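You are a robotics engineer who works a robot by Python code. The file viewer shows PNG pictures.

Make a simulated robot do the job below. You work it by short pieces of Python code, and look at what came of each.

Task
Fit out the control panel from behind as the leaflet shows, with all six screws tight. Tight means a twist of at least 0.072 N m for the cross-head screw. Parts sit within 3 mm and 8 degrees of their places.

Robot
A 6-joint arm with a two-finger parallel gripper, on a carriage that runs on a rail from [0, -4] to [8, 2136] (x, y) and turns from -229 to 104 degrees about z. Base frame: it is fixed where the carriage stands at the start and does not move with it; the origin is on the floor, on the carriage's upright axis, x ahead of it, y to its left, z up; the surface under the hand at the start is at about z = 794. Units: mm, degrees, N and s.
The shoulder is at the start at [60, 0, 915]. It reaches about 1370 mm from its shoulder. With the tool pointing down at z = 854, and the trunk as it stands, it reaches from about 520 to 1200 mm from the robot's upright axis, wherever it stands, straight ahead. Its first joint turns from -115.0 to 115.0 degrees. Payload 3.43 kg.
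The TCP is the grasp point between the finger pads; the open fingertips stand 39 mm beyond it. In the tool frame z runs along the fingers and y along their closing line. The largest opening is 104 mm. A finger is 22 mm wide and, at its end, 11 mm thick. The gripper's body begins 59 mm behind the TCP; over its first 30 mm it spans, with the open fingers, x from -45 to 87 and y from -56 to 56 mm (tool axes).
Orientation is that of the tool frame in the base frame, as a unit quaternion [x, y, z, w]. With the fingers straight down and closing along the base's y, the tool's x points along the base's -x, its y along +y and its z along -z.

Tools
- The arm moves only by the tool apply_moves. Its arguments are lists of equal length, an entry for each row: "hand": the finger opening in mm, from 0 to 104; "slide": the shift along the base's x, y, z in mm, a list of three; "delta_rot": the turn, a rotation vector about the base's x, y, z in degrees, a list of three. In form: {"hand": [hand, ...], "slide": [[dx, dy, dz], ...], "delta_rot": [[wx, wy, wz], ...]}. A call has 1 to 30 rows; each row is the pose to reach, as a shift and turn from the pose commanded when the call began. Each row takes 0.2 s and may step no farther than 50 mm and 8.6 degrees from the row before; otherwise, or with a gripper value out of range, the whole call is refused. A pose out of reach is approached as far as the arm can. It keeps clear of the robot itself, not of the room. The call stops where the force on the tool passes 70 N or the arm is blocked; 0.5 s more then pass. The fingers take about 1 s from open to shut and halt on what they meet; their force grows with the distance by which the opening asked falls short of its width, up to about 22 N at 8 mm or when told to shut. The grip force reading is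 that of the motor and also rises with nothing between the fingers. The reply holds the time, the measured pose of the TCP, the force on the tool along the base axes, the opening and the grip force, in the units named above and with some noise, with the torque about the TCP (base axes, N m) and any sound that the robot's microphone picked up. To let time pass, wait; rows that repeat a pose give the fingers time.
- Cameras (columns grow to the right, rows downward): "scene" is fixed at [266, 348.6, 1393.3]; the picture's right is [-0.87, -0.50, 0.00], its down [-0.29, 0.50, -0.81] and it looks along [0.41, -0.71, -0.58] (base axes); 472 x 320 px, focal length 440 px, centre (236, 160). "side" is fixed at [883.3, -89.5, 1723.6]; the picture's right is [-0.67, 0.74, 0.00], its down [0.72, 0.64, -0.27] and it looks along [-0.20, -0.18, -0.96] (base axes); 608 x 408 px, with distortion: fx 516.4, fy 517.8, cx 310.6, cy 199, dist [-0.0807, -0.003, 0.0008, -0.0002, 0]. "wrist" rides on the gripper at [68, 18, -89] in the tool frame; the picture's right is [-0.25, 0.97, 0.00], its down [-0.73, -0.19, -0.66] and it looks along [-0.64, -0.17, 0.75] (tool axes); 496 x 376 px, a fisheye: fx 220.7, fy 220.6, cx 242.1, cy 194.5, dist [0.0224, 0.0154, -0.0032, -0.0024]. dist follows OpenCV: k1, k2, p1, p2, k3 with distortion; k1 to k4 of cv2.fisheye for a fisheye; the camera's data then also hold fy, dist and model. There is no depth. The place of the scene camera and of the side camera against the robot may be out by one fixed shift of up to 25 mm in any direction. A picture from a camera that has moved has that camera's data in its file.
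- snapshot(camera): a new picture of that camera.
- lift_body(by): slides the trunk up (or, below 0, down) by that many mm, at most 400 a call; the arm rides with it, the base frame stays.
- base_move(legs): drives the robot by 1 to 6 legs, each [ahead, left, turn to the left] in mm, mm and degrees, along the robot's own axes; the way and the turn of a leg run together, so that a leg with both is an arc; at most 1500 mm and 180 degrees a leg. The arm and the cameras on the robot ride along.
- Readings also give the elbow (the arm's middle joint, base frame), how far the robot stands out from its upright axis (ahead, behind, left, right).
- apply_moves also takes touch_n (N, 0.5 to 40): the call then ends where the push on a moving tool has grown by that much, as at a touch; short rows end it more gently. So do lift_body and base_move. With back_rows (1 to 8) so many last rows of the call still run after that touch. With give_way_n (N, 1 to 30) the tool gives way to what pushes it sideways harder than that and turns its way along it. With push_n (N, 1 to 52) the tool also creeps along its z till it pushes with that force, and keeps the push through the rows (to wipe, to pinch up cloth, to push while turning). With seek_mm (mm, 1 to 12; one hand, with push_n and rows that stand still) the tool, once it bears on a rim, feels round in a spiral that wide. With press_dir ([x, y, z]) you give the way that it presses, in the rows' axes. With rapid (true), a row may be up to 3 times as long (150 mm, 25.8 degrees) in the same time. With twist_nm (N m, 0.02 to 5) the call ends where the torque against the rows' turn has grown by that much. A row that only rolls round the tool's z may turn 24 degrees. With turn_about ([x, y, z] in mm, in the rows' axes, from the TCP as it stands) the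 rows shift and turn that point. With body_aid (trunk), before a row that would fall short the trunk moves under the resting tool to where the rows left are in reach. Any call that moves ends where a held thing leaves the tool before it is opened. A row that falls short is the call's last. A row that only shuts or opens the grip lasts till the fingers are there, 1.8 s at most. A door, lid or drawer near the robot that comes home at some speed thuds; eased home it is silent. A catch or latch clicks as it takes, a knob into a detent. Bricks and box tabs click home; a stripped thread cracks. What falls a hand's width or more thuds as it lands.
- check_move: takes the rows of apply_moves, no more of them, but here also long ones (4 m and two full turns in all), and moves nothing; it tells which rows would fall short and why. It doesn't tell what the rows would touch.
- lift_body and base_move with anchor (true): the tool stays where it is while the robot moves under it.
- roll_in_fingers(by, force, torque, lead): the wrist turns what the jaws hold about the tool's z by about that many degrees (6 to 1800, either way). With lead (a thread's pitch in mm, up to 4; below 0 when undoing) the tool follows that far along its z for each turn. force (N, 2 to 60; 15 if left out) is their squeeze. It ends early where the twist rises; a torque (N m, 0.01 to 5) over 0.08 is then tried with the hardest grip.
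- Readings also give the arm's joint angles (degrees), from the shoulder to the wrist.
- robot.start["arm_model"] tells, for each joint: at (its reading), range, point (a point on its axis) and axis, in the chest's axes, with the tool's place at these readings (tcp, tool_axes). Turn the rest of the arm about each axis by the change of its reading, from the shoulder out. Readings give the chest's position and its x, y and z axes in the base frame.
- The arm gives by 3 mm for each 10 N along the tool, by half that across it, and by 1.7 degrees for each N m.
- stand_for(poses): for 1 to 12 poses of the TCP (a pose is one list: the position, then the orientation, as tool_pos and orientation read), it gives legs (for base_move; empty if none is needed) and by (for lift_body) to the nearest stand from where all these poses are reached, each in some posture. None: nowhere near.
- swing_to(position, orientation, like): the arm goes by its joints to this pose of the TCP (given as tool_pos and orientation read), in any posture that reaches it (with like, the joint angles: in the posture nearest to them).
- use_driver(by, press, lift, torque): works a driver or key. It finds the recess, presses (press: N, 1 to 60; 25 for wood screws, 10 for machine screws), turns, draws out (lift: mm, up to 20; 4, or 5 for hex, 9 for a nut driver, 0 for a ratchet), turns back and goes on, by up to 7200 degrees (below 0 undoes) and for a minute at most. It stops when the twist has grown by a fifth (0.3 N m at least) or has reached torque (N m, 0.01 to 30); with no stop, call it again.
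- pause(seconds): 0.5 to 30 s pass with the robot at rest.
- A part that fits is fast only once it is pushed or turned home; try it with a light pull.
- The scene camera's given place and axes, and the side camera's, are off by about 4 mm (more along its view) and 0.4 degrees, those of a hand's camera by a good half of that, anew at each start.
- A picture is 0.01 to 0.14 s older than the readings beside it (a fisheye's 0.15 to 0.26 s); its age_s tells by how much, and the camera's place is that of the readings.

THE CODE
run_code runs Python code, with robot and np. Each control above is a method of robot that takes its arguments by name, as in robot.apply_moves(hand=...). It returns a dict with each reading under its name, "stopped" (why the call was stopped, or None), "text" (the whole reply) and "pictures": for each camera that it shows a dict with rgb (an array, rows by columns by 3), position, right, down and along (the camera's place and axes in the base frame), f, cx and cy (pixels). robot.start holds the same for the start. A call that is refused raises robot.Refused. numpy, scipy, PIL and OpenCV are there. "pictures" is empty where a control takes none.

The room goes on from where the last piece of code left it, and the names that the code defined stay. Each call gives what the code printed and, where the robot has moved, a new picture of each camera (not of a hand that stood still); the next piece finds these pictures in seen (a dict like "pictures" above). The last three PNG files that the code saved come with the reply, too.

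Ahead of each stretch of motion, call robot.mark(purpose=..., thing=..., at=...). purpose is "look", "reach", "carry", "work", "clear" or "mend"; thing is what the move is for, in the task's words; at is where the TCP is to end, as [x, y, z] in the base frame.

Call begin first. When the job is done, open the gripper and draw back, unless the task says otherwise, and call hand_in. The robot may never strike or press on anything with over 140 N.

Request:
begin()

```text
The code runs in /workdir/runs/start0.
t: 0.0
tool_pos: [628.8, -256.7, 1075.6]
orientation: [0.0, 1.0, -0.001, 0.0]
wrist_force: [0.1, 0.1, -0.4]
moment: [0.02, 0.01, 0.01]
grip_width: 104.1
gripper_force: 0.1
joint angles: [24.3, 17.2, 0.0, 114.1, 0.0, 48.7, -24.3]
elbow: [287.7, -99.8, 1559.5]
trunk travel left (down, up): [-530.0, 460.0]
robot x, y, heading: [-1.3, 1.6, -0.0]
stands out: [701.0, 293.0, 2367.0, 323.0]
chest position: [-0.8, -0.4, 913.5]
chest axes: [[1.0, 0.0, 0.0], [0.0, 1.0, 0.0], [0.0, 0.0, 1.0]]
at 0 s; pictures: scene, wrist, side
```

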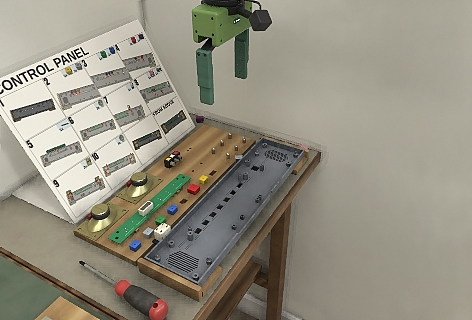

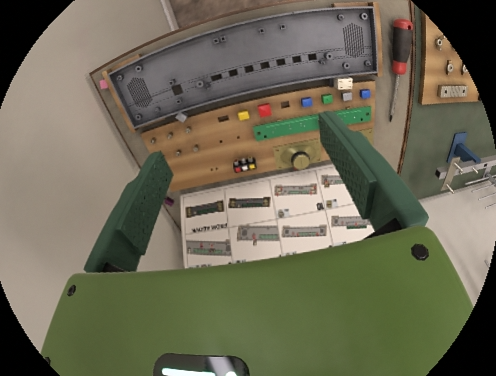

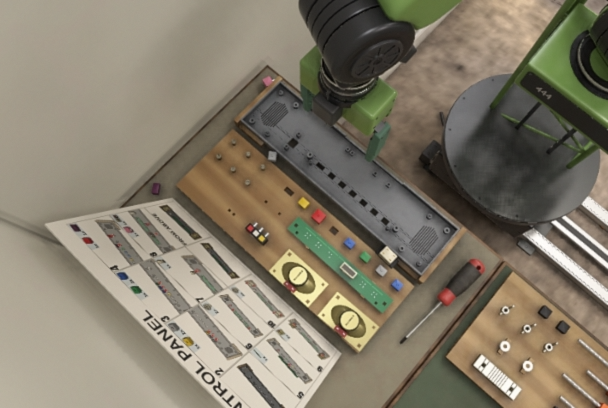

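```python
import numpy as np, cv2
from PIL import Image
print(robot.start.keys())
for k,v in robot.start.items():
    if k!='pictures': print(k, v)
for c,p in robot.start['pictures'].items():
    print(c,{k:(v if k!='rgb' else v.shape) for k,v in p.items()})
def up(rgb,name,s=3,box=None):
    a=rgb if box is None else rgb[box[1]:box[3],box[0]:box[2]]
    a=cv2.resize(a,None,fx=s,fy=s,interpolation=cv2.INTER_CUBIC)
    Image.fromarray(a).save(name)
P=robot.start['pictures']
up(P['scene']['rgb'],'a.png',6,(0,30,220,230))
up(P['side']['rgb'],'b.png',4,(160,50,500,370))
up(P['wrist']['rgb'],'c.png',4,(80,0,430,280))
```

```text
dict_keys(['stopped', 'text', 't', 'tool_pos', 'orientation', 'wrist_force', 'moment', 'grip_width', 'gripper_force', 'joint angles', 'elbow', 'trunk travel left (down, up)', 'robot x, y, heading', 'stands out', 'chest position', 'chest axes', 'pictures', 'arm_model'])
stopped None
text t: 0.0
tool_pos: [628.8, -256.7, 1075.6]
orientation: [0.0, 1.0, -0.001, 0.0]
wrist_force: [0.1, 0.1, -0.4]
moment: [0.02, 0.01, 0.01]
grip_width: 104.1
gripper_force: 0.1
joint angles: [24.3, 17.2, 0.0, 114.1, 0.0, 48.7, -24.3]
elbow: [287.7, -99.8, 1559.5]
trunk travel left (down, up): [-530.0, 460.0]
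robot x, y, heading: [-1.3, 1.6, -0.0]
stands out: [701.0, 293.0, 2367.0, 323.0]
chest position: [-0.8, -0.4, 913.5]
chest axes: [[1.0, 0.0, 0.0], [0.0, 1.0, 0.0], [0.0, 0.0, 1.0]]
t 0.0
tool_pos [628.8, -256.7, 1075.6]
orientation [0.0, 1.0, -0.001, 0.0]
wrist_force [0.1, 0.1, -0.4]
moment [0.02, 0.01, 0.01]
grip_width 104.1
gripper_force 0.1
joint angles [24.3, 17.2, 0.0, 114.1, 0.0, 48.7, -24.3]
elbow [287.7, -99.8, 1559.5]
trunk travel left (down, up) [-530.0, 460.0]
robot x, y, heading [-1.3, 1.6, -0.0]
stands out [701.0, 293.0, 2367.0, 323.0]
chest position [-0.8, -0.4, 913.5]
chest axes [[1.0, 0.0, 0.0], [0.0, 1.0, 0.0], [0.0, 0.0, 1.0]]
arm_model {'at': [24.29, 17.22, 0.0, 114.09, 0.0, 48.69, -24.3], 'range': [[-112.0, 112.0], [-18.0, 155.0], [0.0, 0.0], [2.0, 147.0], [-164.0, 164.0], [-115.0, 115.0], [-172.0, 172.0]], 'point': [[60.0, 0.0, -100.0], [60.0, 0.0, 0.0], [115.9, -25.2, 197.7], [286.6, -102.3, 645.3], [415.3, -160.4, 583.0], [629.5, -257.0, 376.5], [629.5, -257.0, 306.5]], 'axis': [[0.0, 0.0, -1.0], [0.4114, 0.9115, 0.0], [0.0, 0.0, 0.0], [0.4114, 0.9115, 0.0], [0.6847, -0.309, -0.6601], [0.4114, 0.9115, 0.0], [0.0, 0.0, -1.0]], 'slides': [False, False, False, False, False, False, False], 'tcp': [629.5, -257.0, 162.0], 'tool_axes': [[-1.0, -0.0001, 0.0], [-0.0001, 1.0, 0.0], [0.0, 0.0, -1.0]]}
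scene {'position': array([ 266. ,  348.6, 1393.3]), 'right': array([-0.867 , -0.4983,  0.    ]), 'down': array([-0.2887,  0.5024, -0.815 ]), 'along': array([ 0.4061, -0.7066, -0.5795]), 'f': 439.6, 'cx': 236.0, 'cy': 160.0, 'age_s': 0.076, 'rgb': (320, 472, 3)}
wrist {'position': array([ 560.4, -239.9, 1166.5]), 'right': array([2.522e-01, 9.677e-01, 7.000e-04]), 'down': array([ 0.7297, -0.1906,  0.6567]), 'along': array([ 0.6357, -0.1651, -0.7541]), 'f': 220.7, 'cx': 242.1, 'cy': 194.5, 'fy': 220.6, 'dist': array([ 0.0224,  0.0154, -0.0032, -0.0024]), 'model': 'fisheye', 'age_s': 0.234, 'rgb': (376, 496, 3)}
side {'position': array([ 883.3,  -89.5, 1723.6]), 'right': array([-0.6677,  0.7444,  0.    ]), 'down': array([ 0.7158,  0.642 , -0.2746]), 'along': array([-0.2044, -0.1833, -0.9616]), 'f': 516.4, 'cx': 310.6, 'cy': 199.0, 'fy': 517.8, 'dist': array([-0.0807, -0.003 ,  0.0008, -0.0002,  0.    ]), 'model': 'radial', 'age_s': 0.096, 'rgb': (408, 608, 3)}
at 0 s; pictures: a.png, b.png, c.png
```

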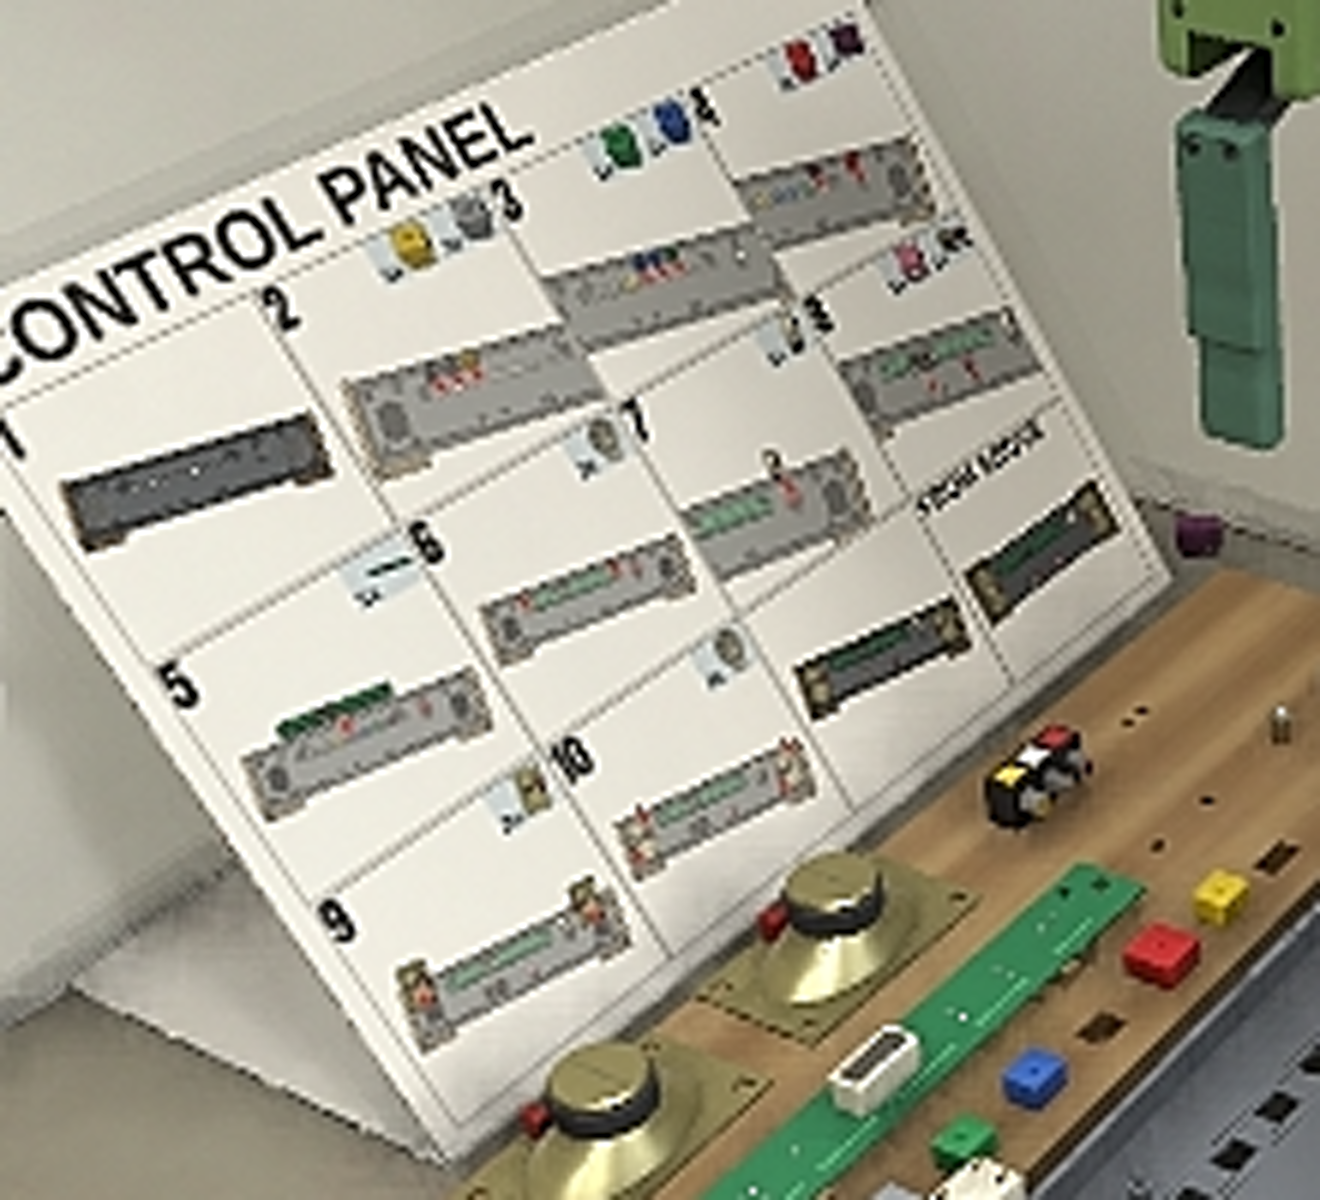

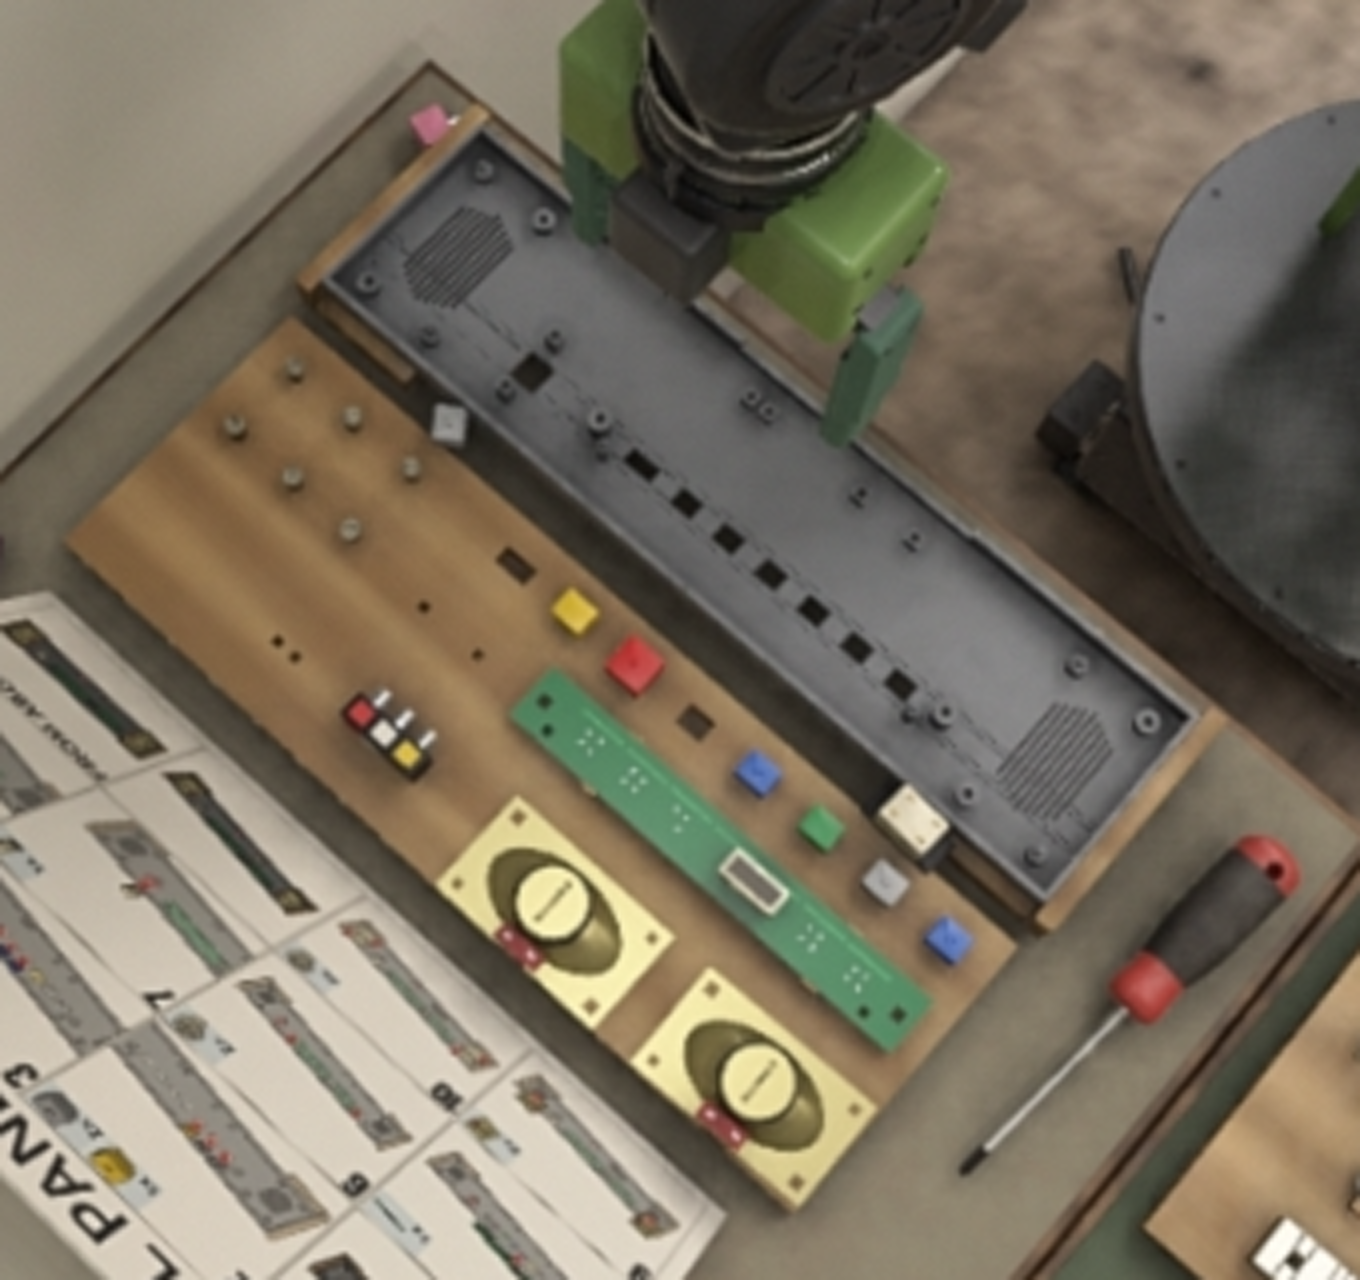

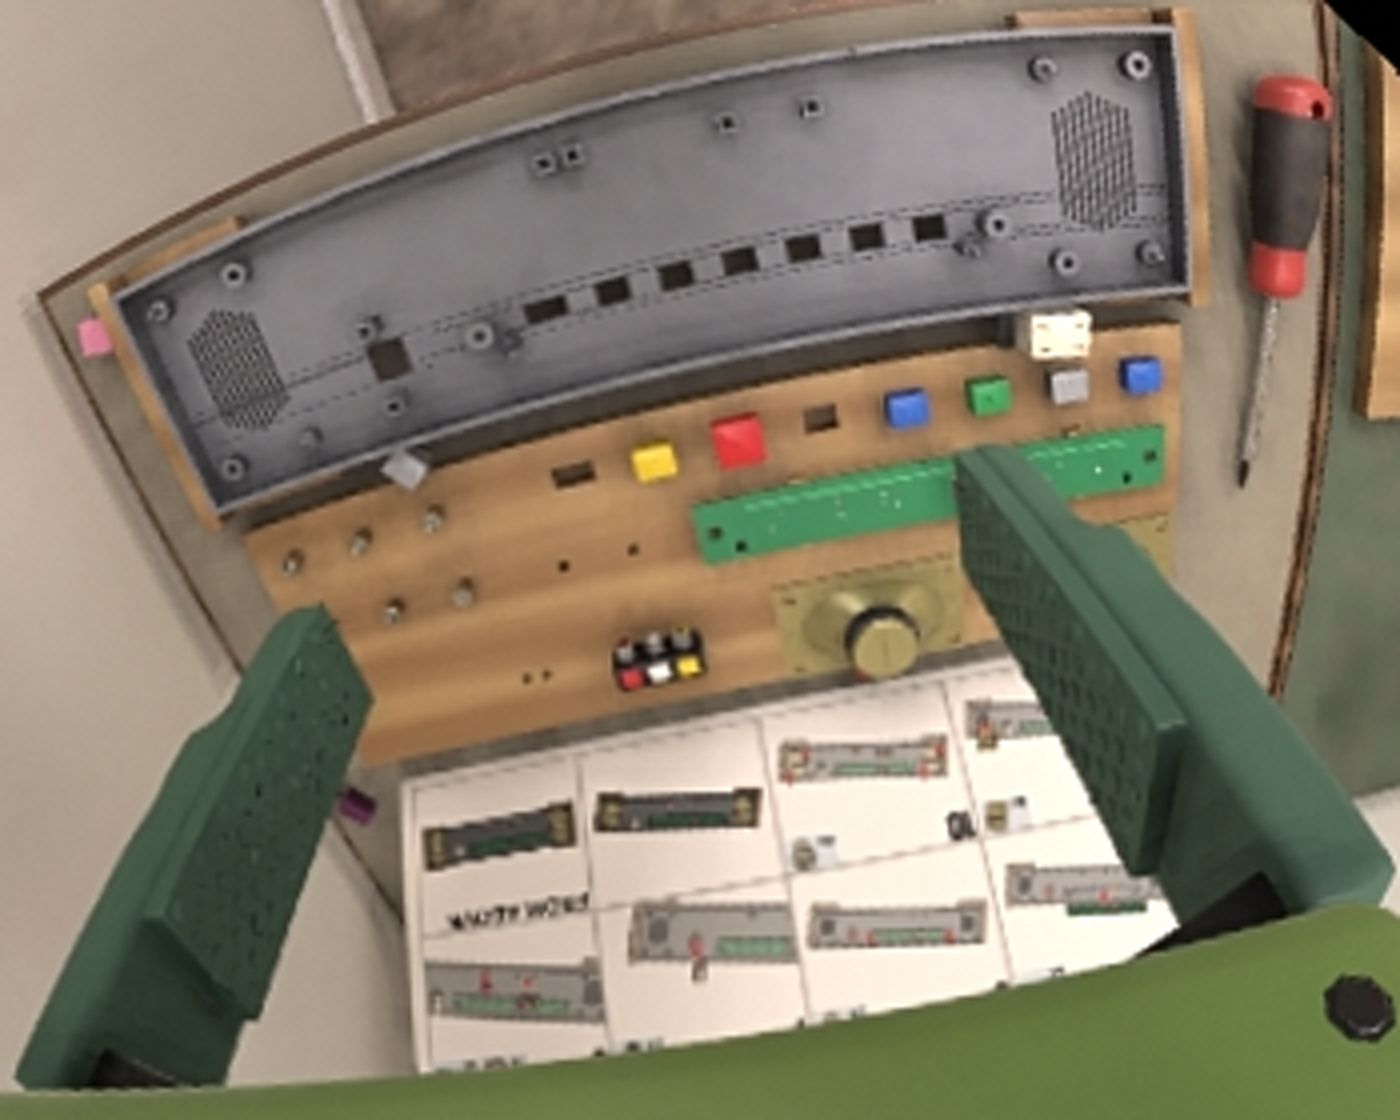

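```python
from scipy.spatial.transform import Rotation as Rot
def proj(c,X):
    X=np.asarray(X,float); d=X-c['position']
    x=d@c['right']; y=d@c['down']; z=d@c['along']
    m=c.get('model'); fy=c.get('fy',c['f'])
    if m=='fisheye':
        r=np.hypot(x,y); th=np.arctan2(r,z); k=c['dist']
        td=th*(1+k[0]*th**2+k[1]*th**4+k[2]*th**6+k[3]*th**8)
        s=td/np.maximum(r,1e-9); u=x*s; v=y*s
    else:
        u=x/z; v=y/z
        if m=='radial':
            k1,k2,p1,p2,k3=c['dist']; r2=u*u+v*v; g=1+k1*r2+k2*r2**2+k3*r2**3
            u,v=u*g+2*p1*u*v+p2*(r2+2*u*u), v*g+p1*(r2+2*v*v)+2*p2*u*v
    return np.stack([c['f']*u+c['cx'],fy*v+c['cy']],-1)
def ray(c,uv):
    m=c.get('model'); fy=c.get('fy',c['f'])
    u=(uv[0]-c['cx'])/c['f']; v=(uv[1]-c['cy'])/fy
    if m=='fisheye':
        td=np.hypot(u,v); th=td; k=c['dist']
        for _ in range(30): th=td/(1+k[0]*th**2+k[1]*th**4+k[2]*th**6+k[3]*th**8)
        d=np.array([np.sin(th)*u/max(td,1e-9),np.sin(th)*v/max(td,1e-9),np.cos(th)])
    else:
        if m=='radial':
            k1,k2,p1,p2,k3=c['dist']; u0,v0=u,v
            for _ in range(30):
                r2=u*u+v*v; g=1+k1*r2+k2*r2**2+k3*r2**3
                u,v=(u0-2*p1*u*v-p2*(r2+2*u*u))/g,(v0-p1*(r2+2*v*v)-2*p2*u*v)/g
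        d=np.array([u,v,1.])
    D=d[0]*c['right']+d[1]*c['down']+d[2]*c['along']
    return D/np.linalg.norm(D)
def onz(c,uv,z):
    d=ray(c,uv); return c['position']+d*(z-c['position'][2])/d[2]
def tri(obs):
    A=np.zeros((3,3));b=np.zeros(3)
    for c,uv in obs:
        d=ray(c,uv);M=np.eye(3)-np.outer(d,d);A+=M;b+=M@c['position']
    X=np.linalg.solve(A,b)
    return X,[np.round(proj(c,X)-uv,1) for c,uv in obs]
def plane_img(c,O,U,V,w,h,s):
    jj,ii=np.meshgrid(np.arange(int(w*s)),np.arange(int(h*s)))
    X=np.asarray(O,float)+jj[...,None]/s*np.asarray(U,float)+ii[...,None]/s*np.asarray(V,float)
    uv=proj(c,X).astype(np.float32)
    return cv2.remap(c['rgb'],uv[...,0],uv[...,1],cv2.INTER_CUBIC)
def ortho(c,x0,x1,y0,y1,z,s=3,name=None,grid=20):
    # picture: up = +x, left = +y
    im=plane_img(c,[x1,y1,z],[0,-1,0],[-1,0,0],y1-y0,x1-x0,s).copy()
    if grid:
        for y in range(int(np.ceil(y0/grid))*grid,int(y1)+1,grid):
            u=int(round((y1-y)*s)); cv2.line(im,(u,0),(u,8),(255,255,0),1); cv2.putText(im,str(y),(u-14,20),0,0.35,(255,255,0),1)
        for x in range(int(np.ceil(x0/grid))*grid,int(x1)+1,grid):
            v=int(round((x1-x)*s)); cv2.line(im,(0,v),(8,v),(255,255,0),1); cv2.putText(im,str(x),(10,v+4),0,0.35,(255,255,0),1)
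    if name: Image.fromarray(im).save(name)
    return im
def snap(cam,n=6):
    L=[]
    for i in range(n):
        r=robot.snapshot(camera=cam); p=r['pictures'][cam]; L.append(p['rgb'].astype(np.float32))
    p=dict(p); p['rgb']=np.clip(np.mean(L,0)+.5,0,255).astype(np.uint8); p['std']=float(np.std(L,0).mean())
    p['r']={k:v for k,v in r.items() if k!='pictures'}
    return p
S0={c:snap(c,10) for c in ['scene','side','wrist']}
for c in S0: print(c,S0[c]['std'],S0[c]['r'])
ortho(S0['side'],500,860,-560,60,810,2.4,'a.png')
ortho(S0['wrist'],500,860,-560,60,810,2.4,'b.png')
ortho(S0['scene'],500,860,-560,60,810,2.4,'c.png')
```

```text
scene 0.7380391955375671 {'stopped': None, 'text': 'taken', 'taken': ''}
side 0.7059658169746399 {'stopped': None, 'text': 'taken', 'taken': ''}
wrist 5.996685981750488 {'stopped': None, 'text': 'taken', 'taken': ''}
at 0 s; pictures: a.png, b.png, c.png
```

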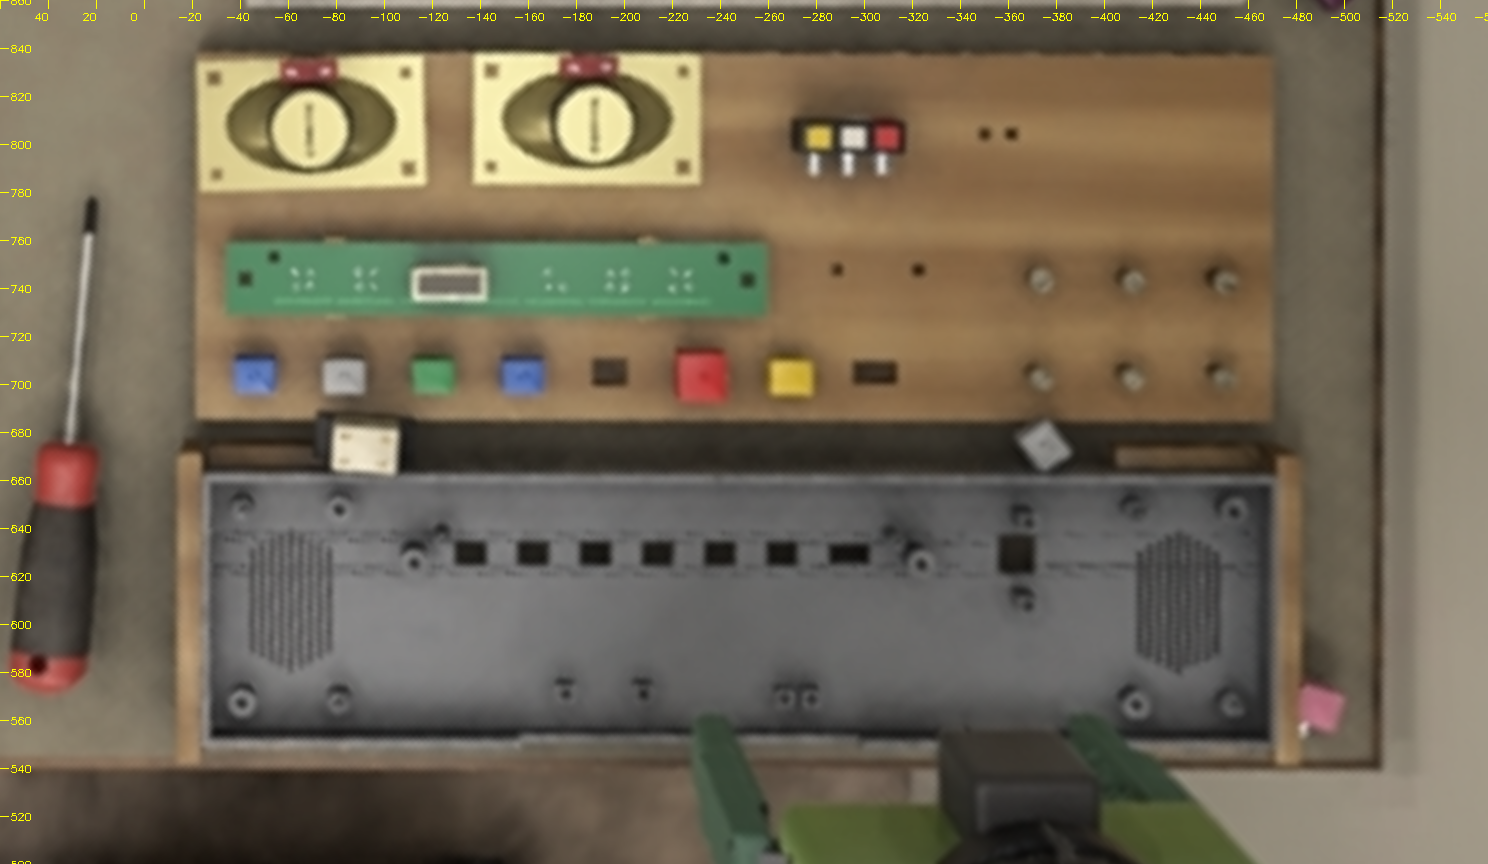

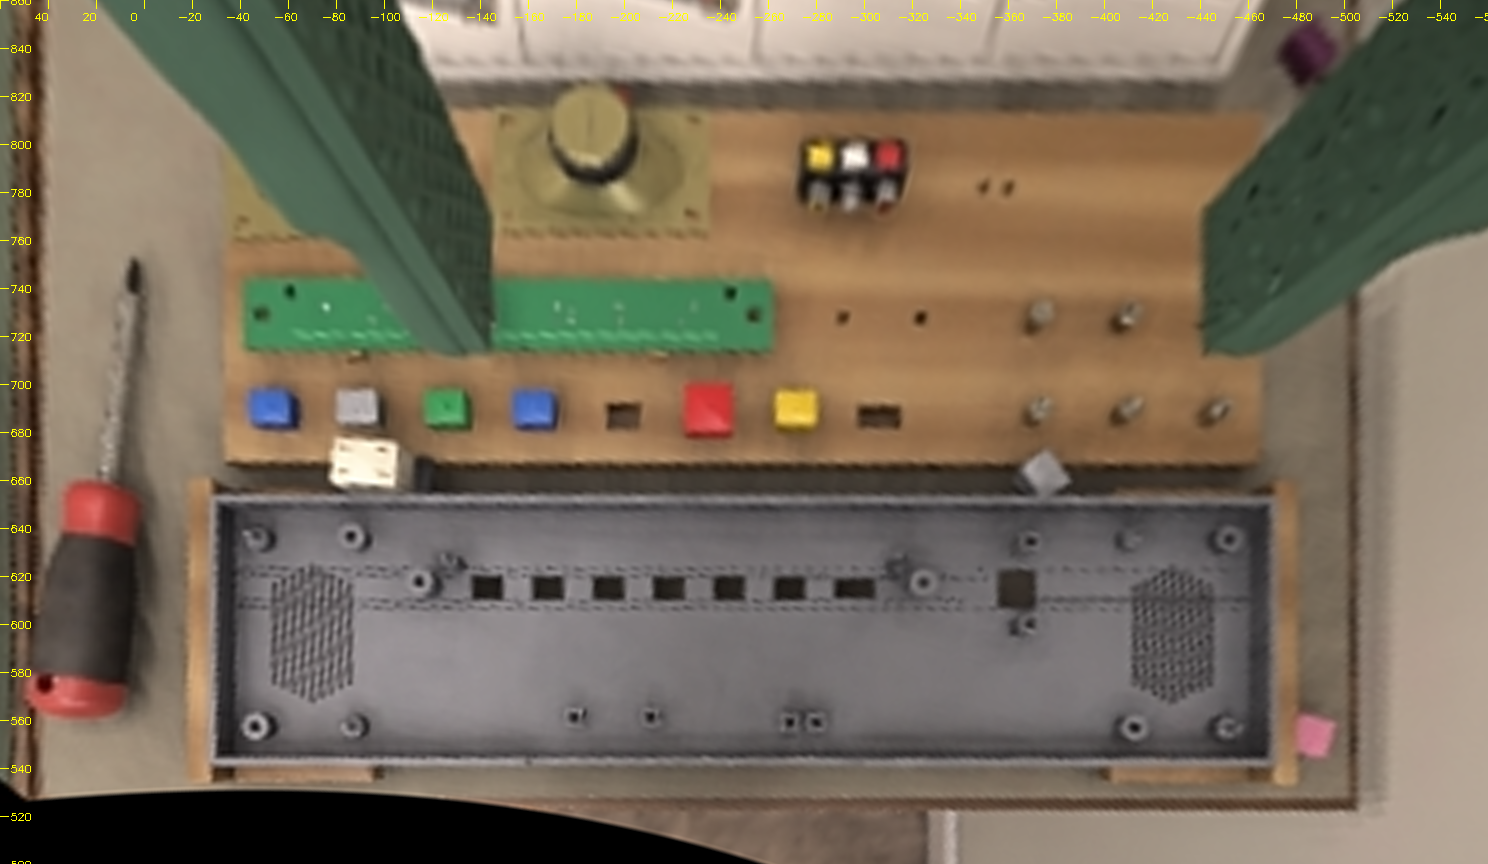

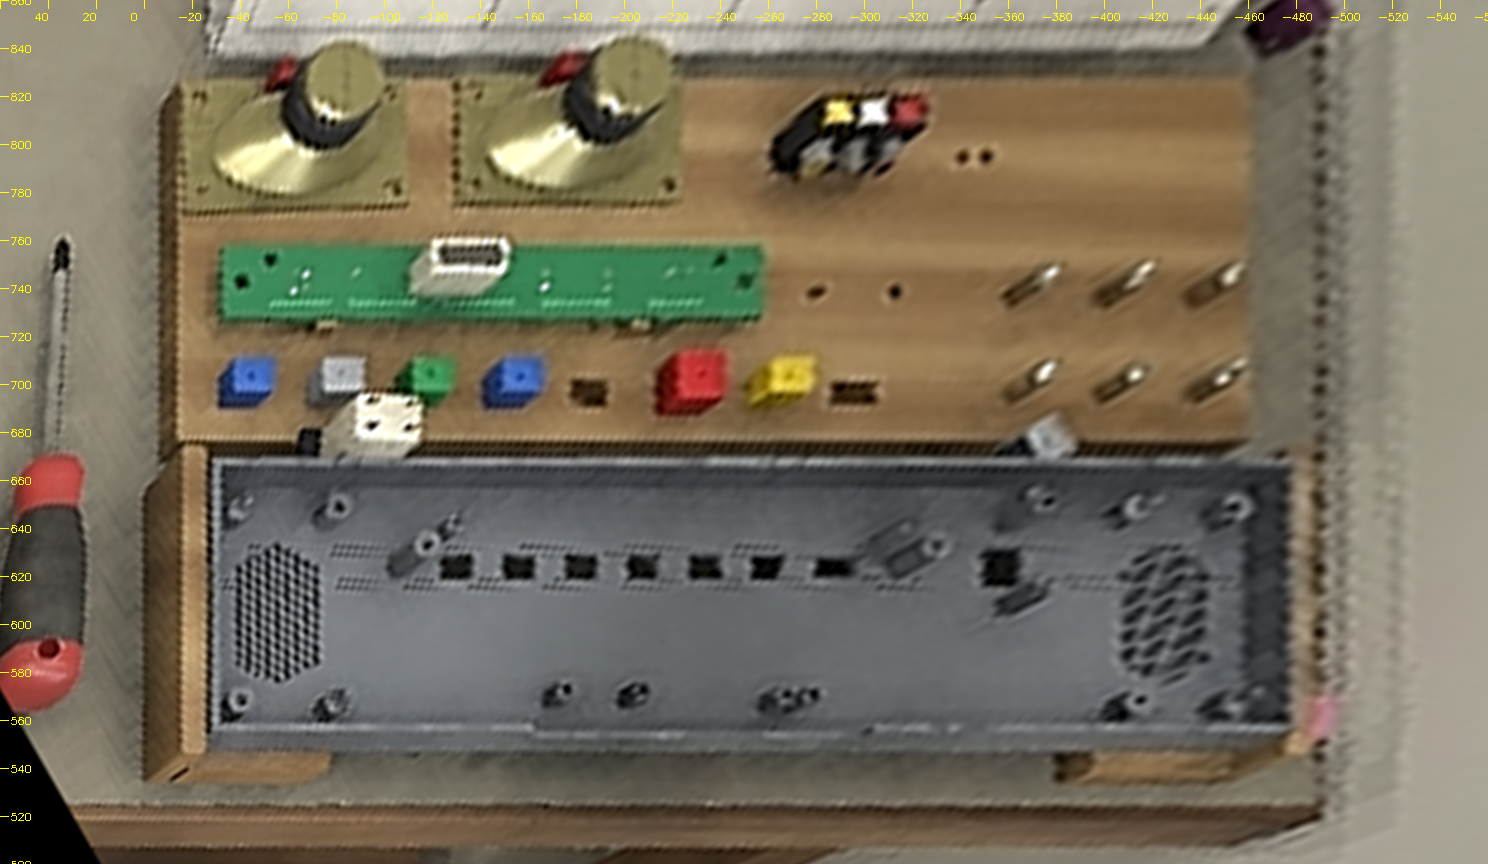

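```python
sc,sd,wr=S0['scene'],S0['side'],S0['wrist']
BL,e=tri([(sc,(75,223)),(sd,(341,353))]);print(BL,e)
BR,e=tri([(sc,(195,126)),(sd,(172.5,198)),(wr,(180,195))]);print(BR,e)
TR,e=tri([(sc,(139,20)),(sd,(45,222))]);print(TR,e)
U=(BR-BL);W=np.linalg.norm(U);U/=W;V=(BR-TR);V-=U*(V@U);H=np.linalg.norm(V);V/=H
print(W,H,U,V)
O=BL-V*H
for n,c in zip('abc',[sc,sd,wr]):
    Image.fromarray(plane_img(c,O-10*U-10*V,U,V,W+20,H+20,3.4)).save(n+'.png')
```

```text
[856.602792   -42.33734448 790.75907832] [array([-0.2,  0.1]), array([-0. , -0.2])]
[ 855.64477808 -466.42785081  785.90273172] [array([1.4, 2.1]), array([ 0.3, -1.2]), array([1.1, 3.1])]
[1007.93266624 -466.91918642 1048.93039323] [array([ 0.3, -0.1]), array([0.1, 0.6])]
424.119392920687 303.91970621778415 [-0.00225883 -0.99993189 -0.01145042] [-0.50105806  0.0110411  -0.86534324]
at 0 s; pictures: a.png, b.png, c.png
```

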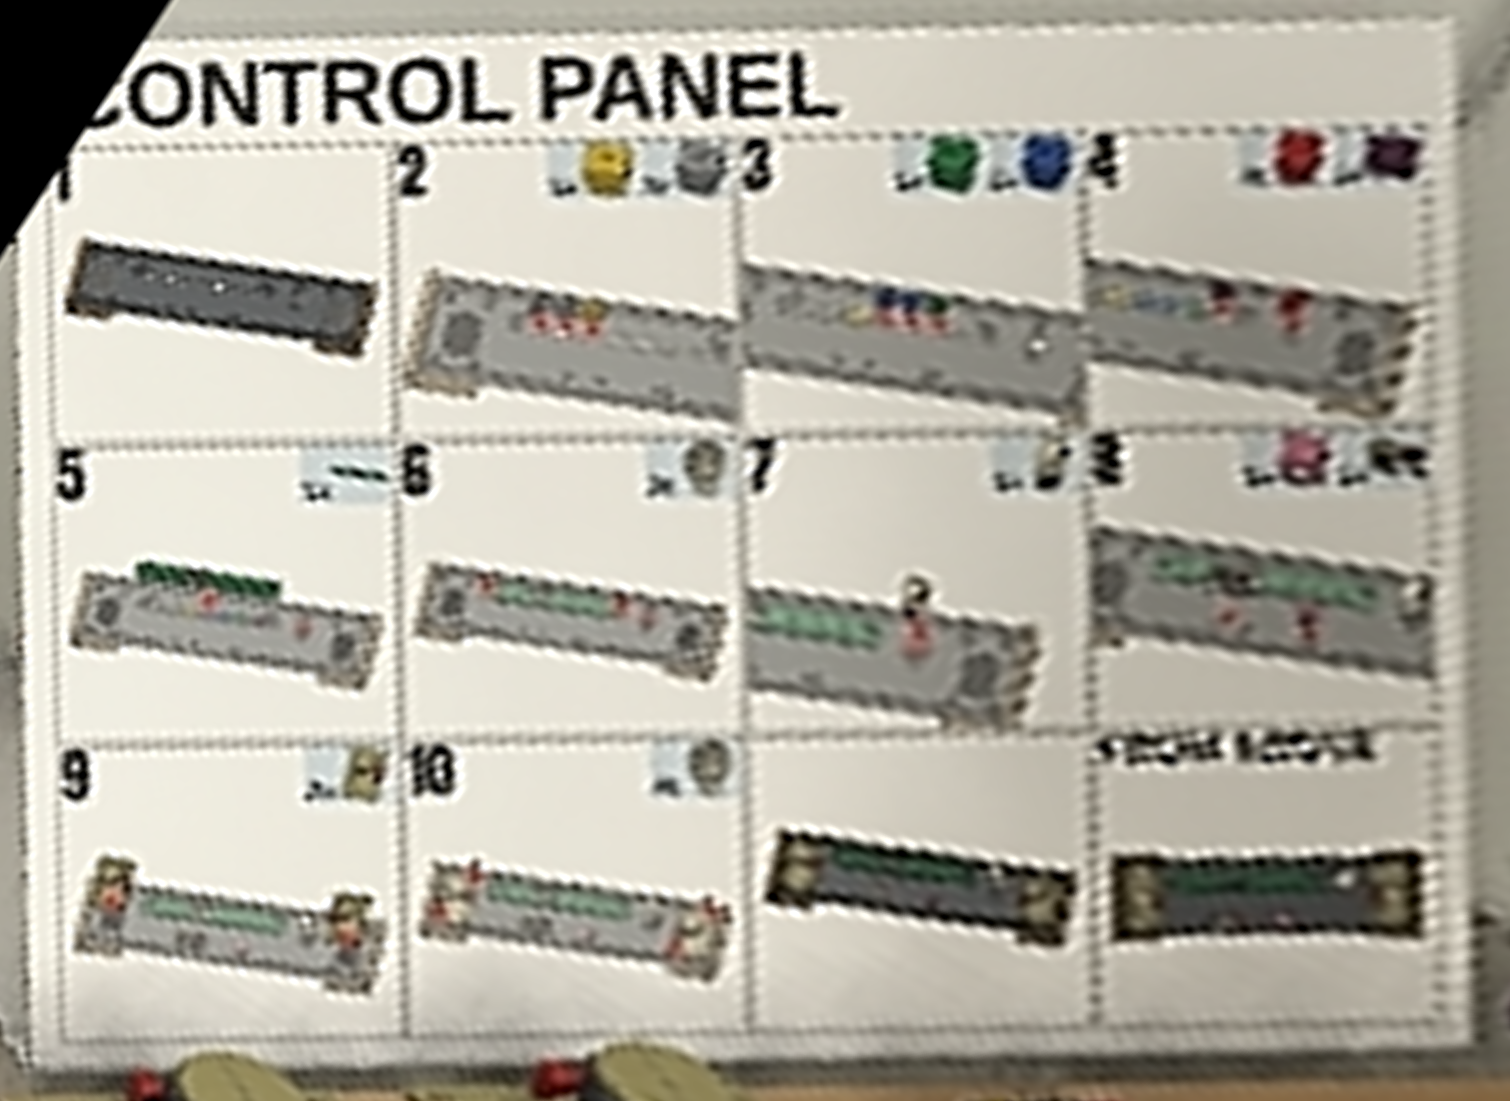

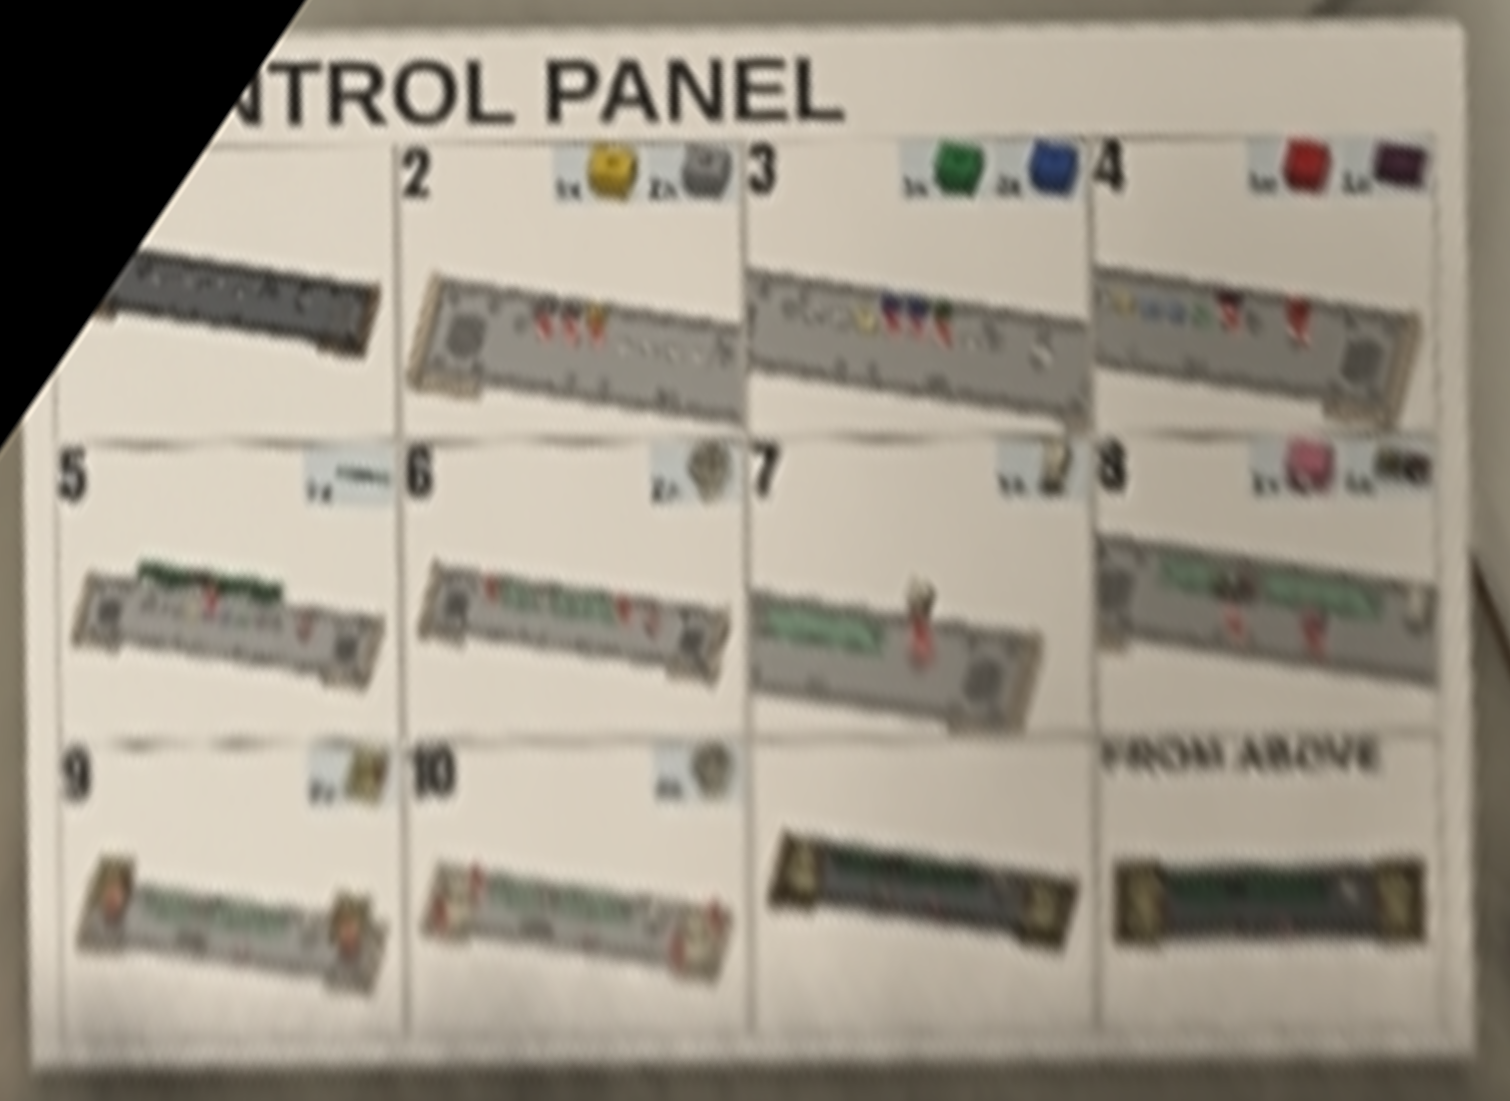

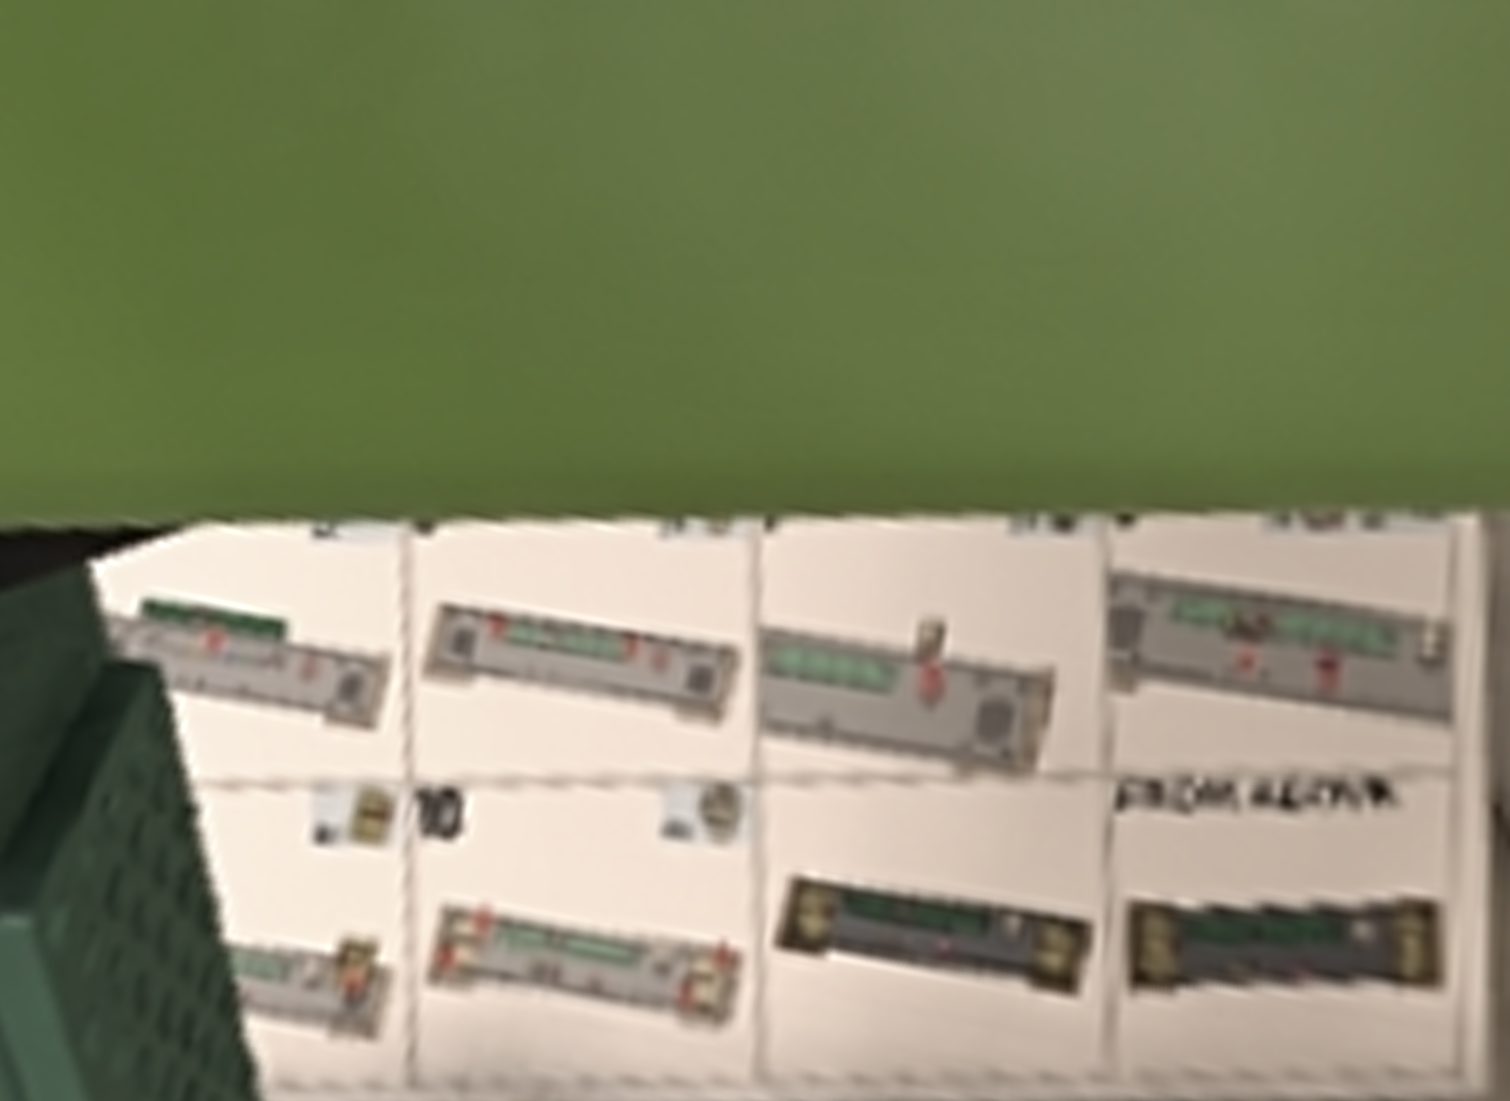

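```python
def crop(c,X,h=20,s=10):
    u,v=proj(c,X)
    M=np.array([[1/s,0,u-h],[0,1/s,v-h]],np.float32)
    return cv2.warpAffine(c['rgb'],M,(int(2*h*s),int(2*h*s)),flags=cv2.INTER_CUBIC|cv2.WARP_INVERSE_MAP)
pts={'grey':[665,-376,810],'switch':[668,-92,810],'pink':[560,-490,805],'purple':[845,-487,800]}
rows=[np.hstack([crop(c,X,18,10) for X in pts.values()]) for c in (sc,sd,wr)]
Image.fromarray(np.vstack(rows)).save('a.png')
up(sc['rgb'],'b.png',6,(70,100,330,320))
up(sd['rgb'],'c.png',2.5)
```

```text
at 0 s; pictures: a.png, b.png, c.png
```

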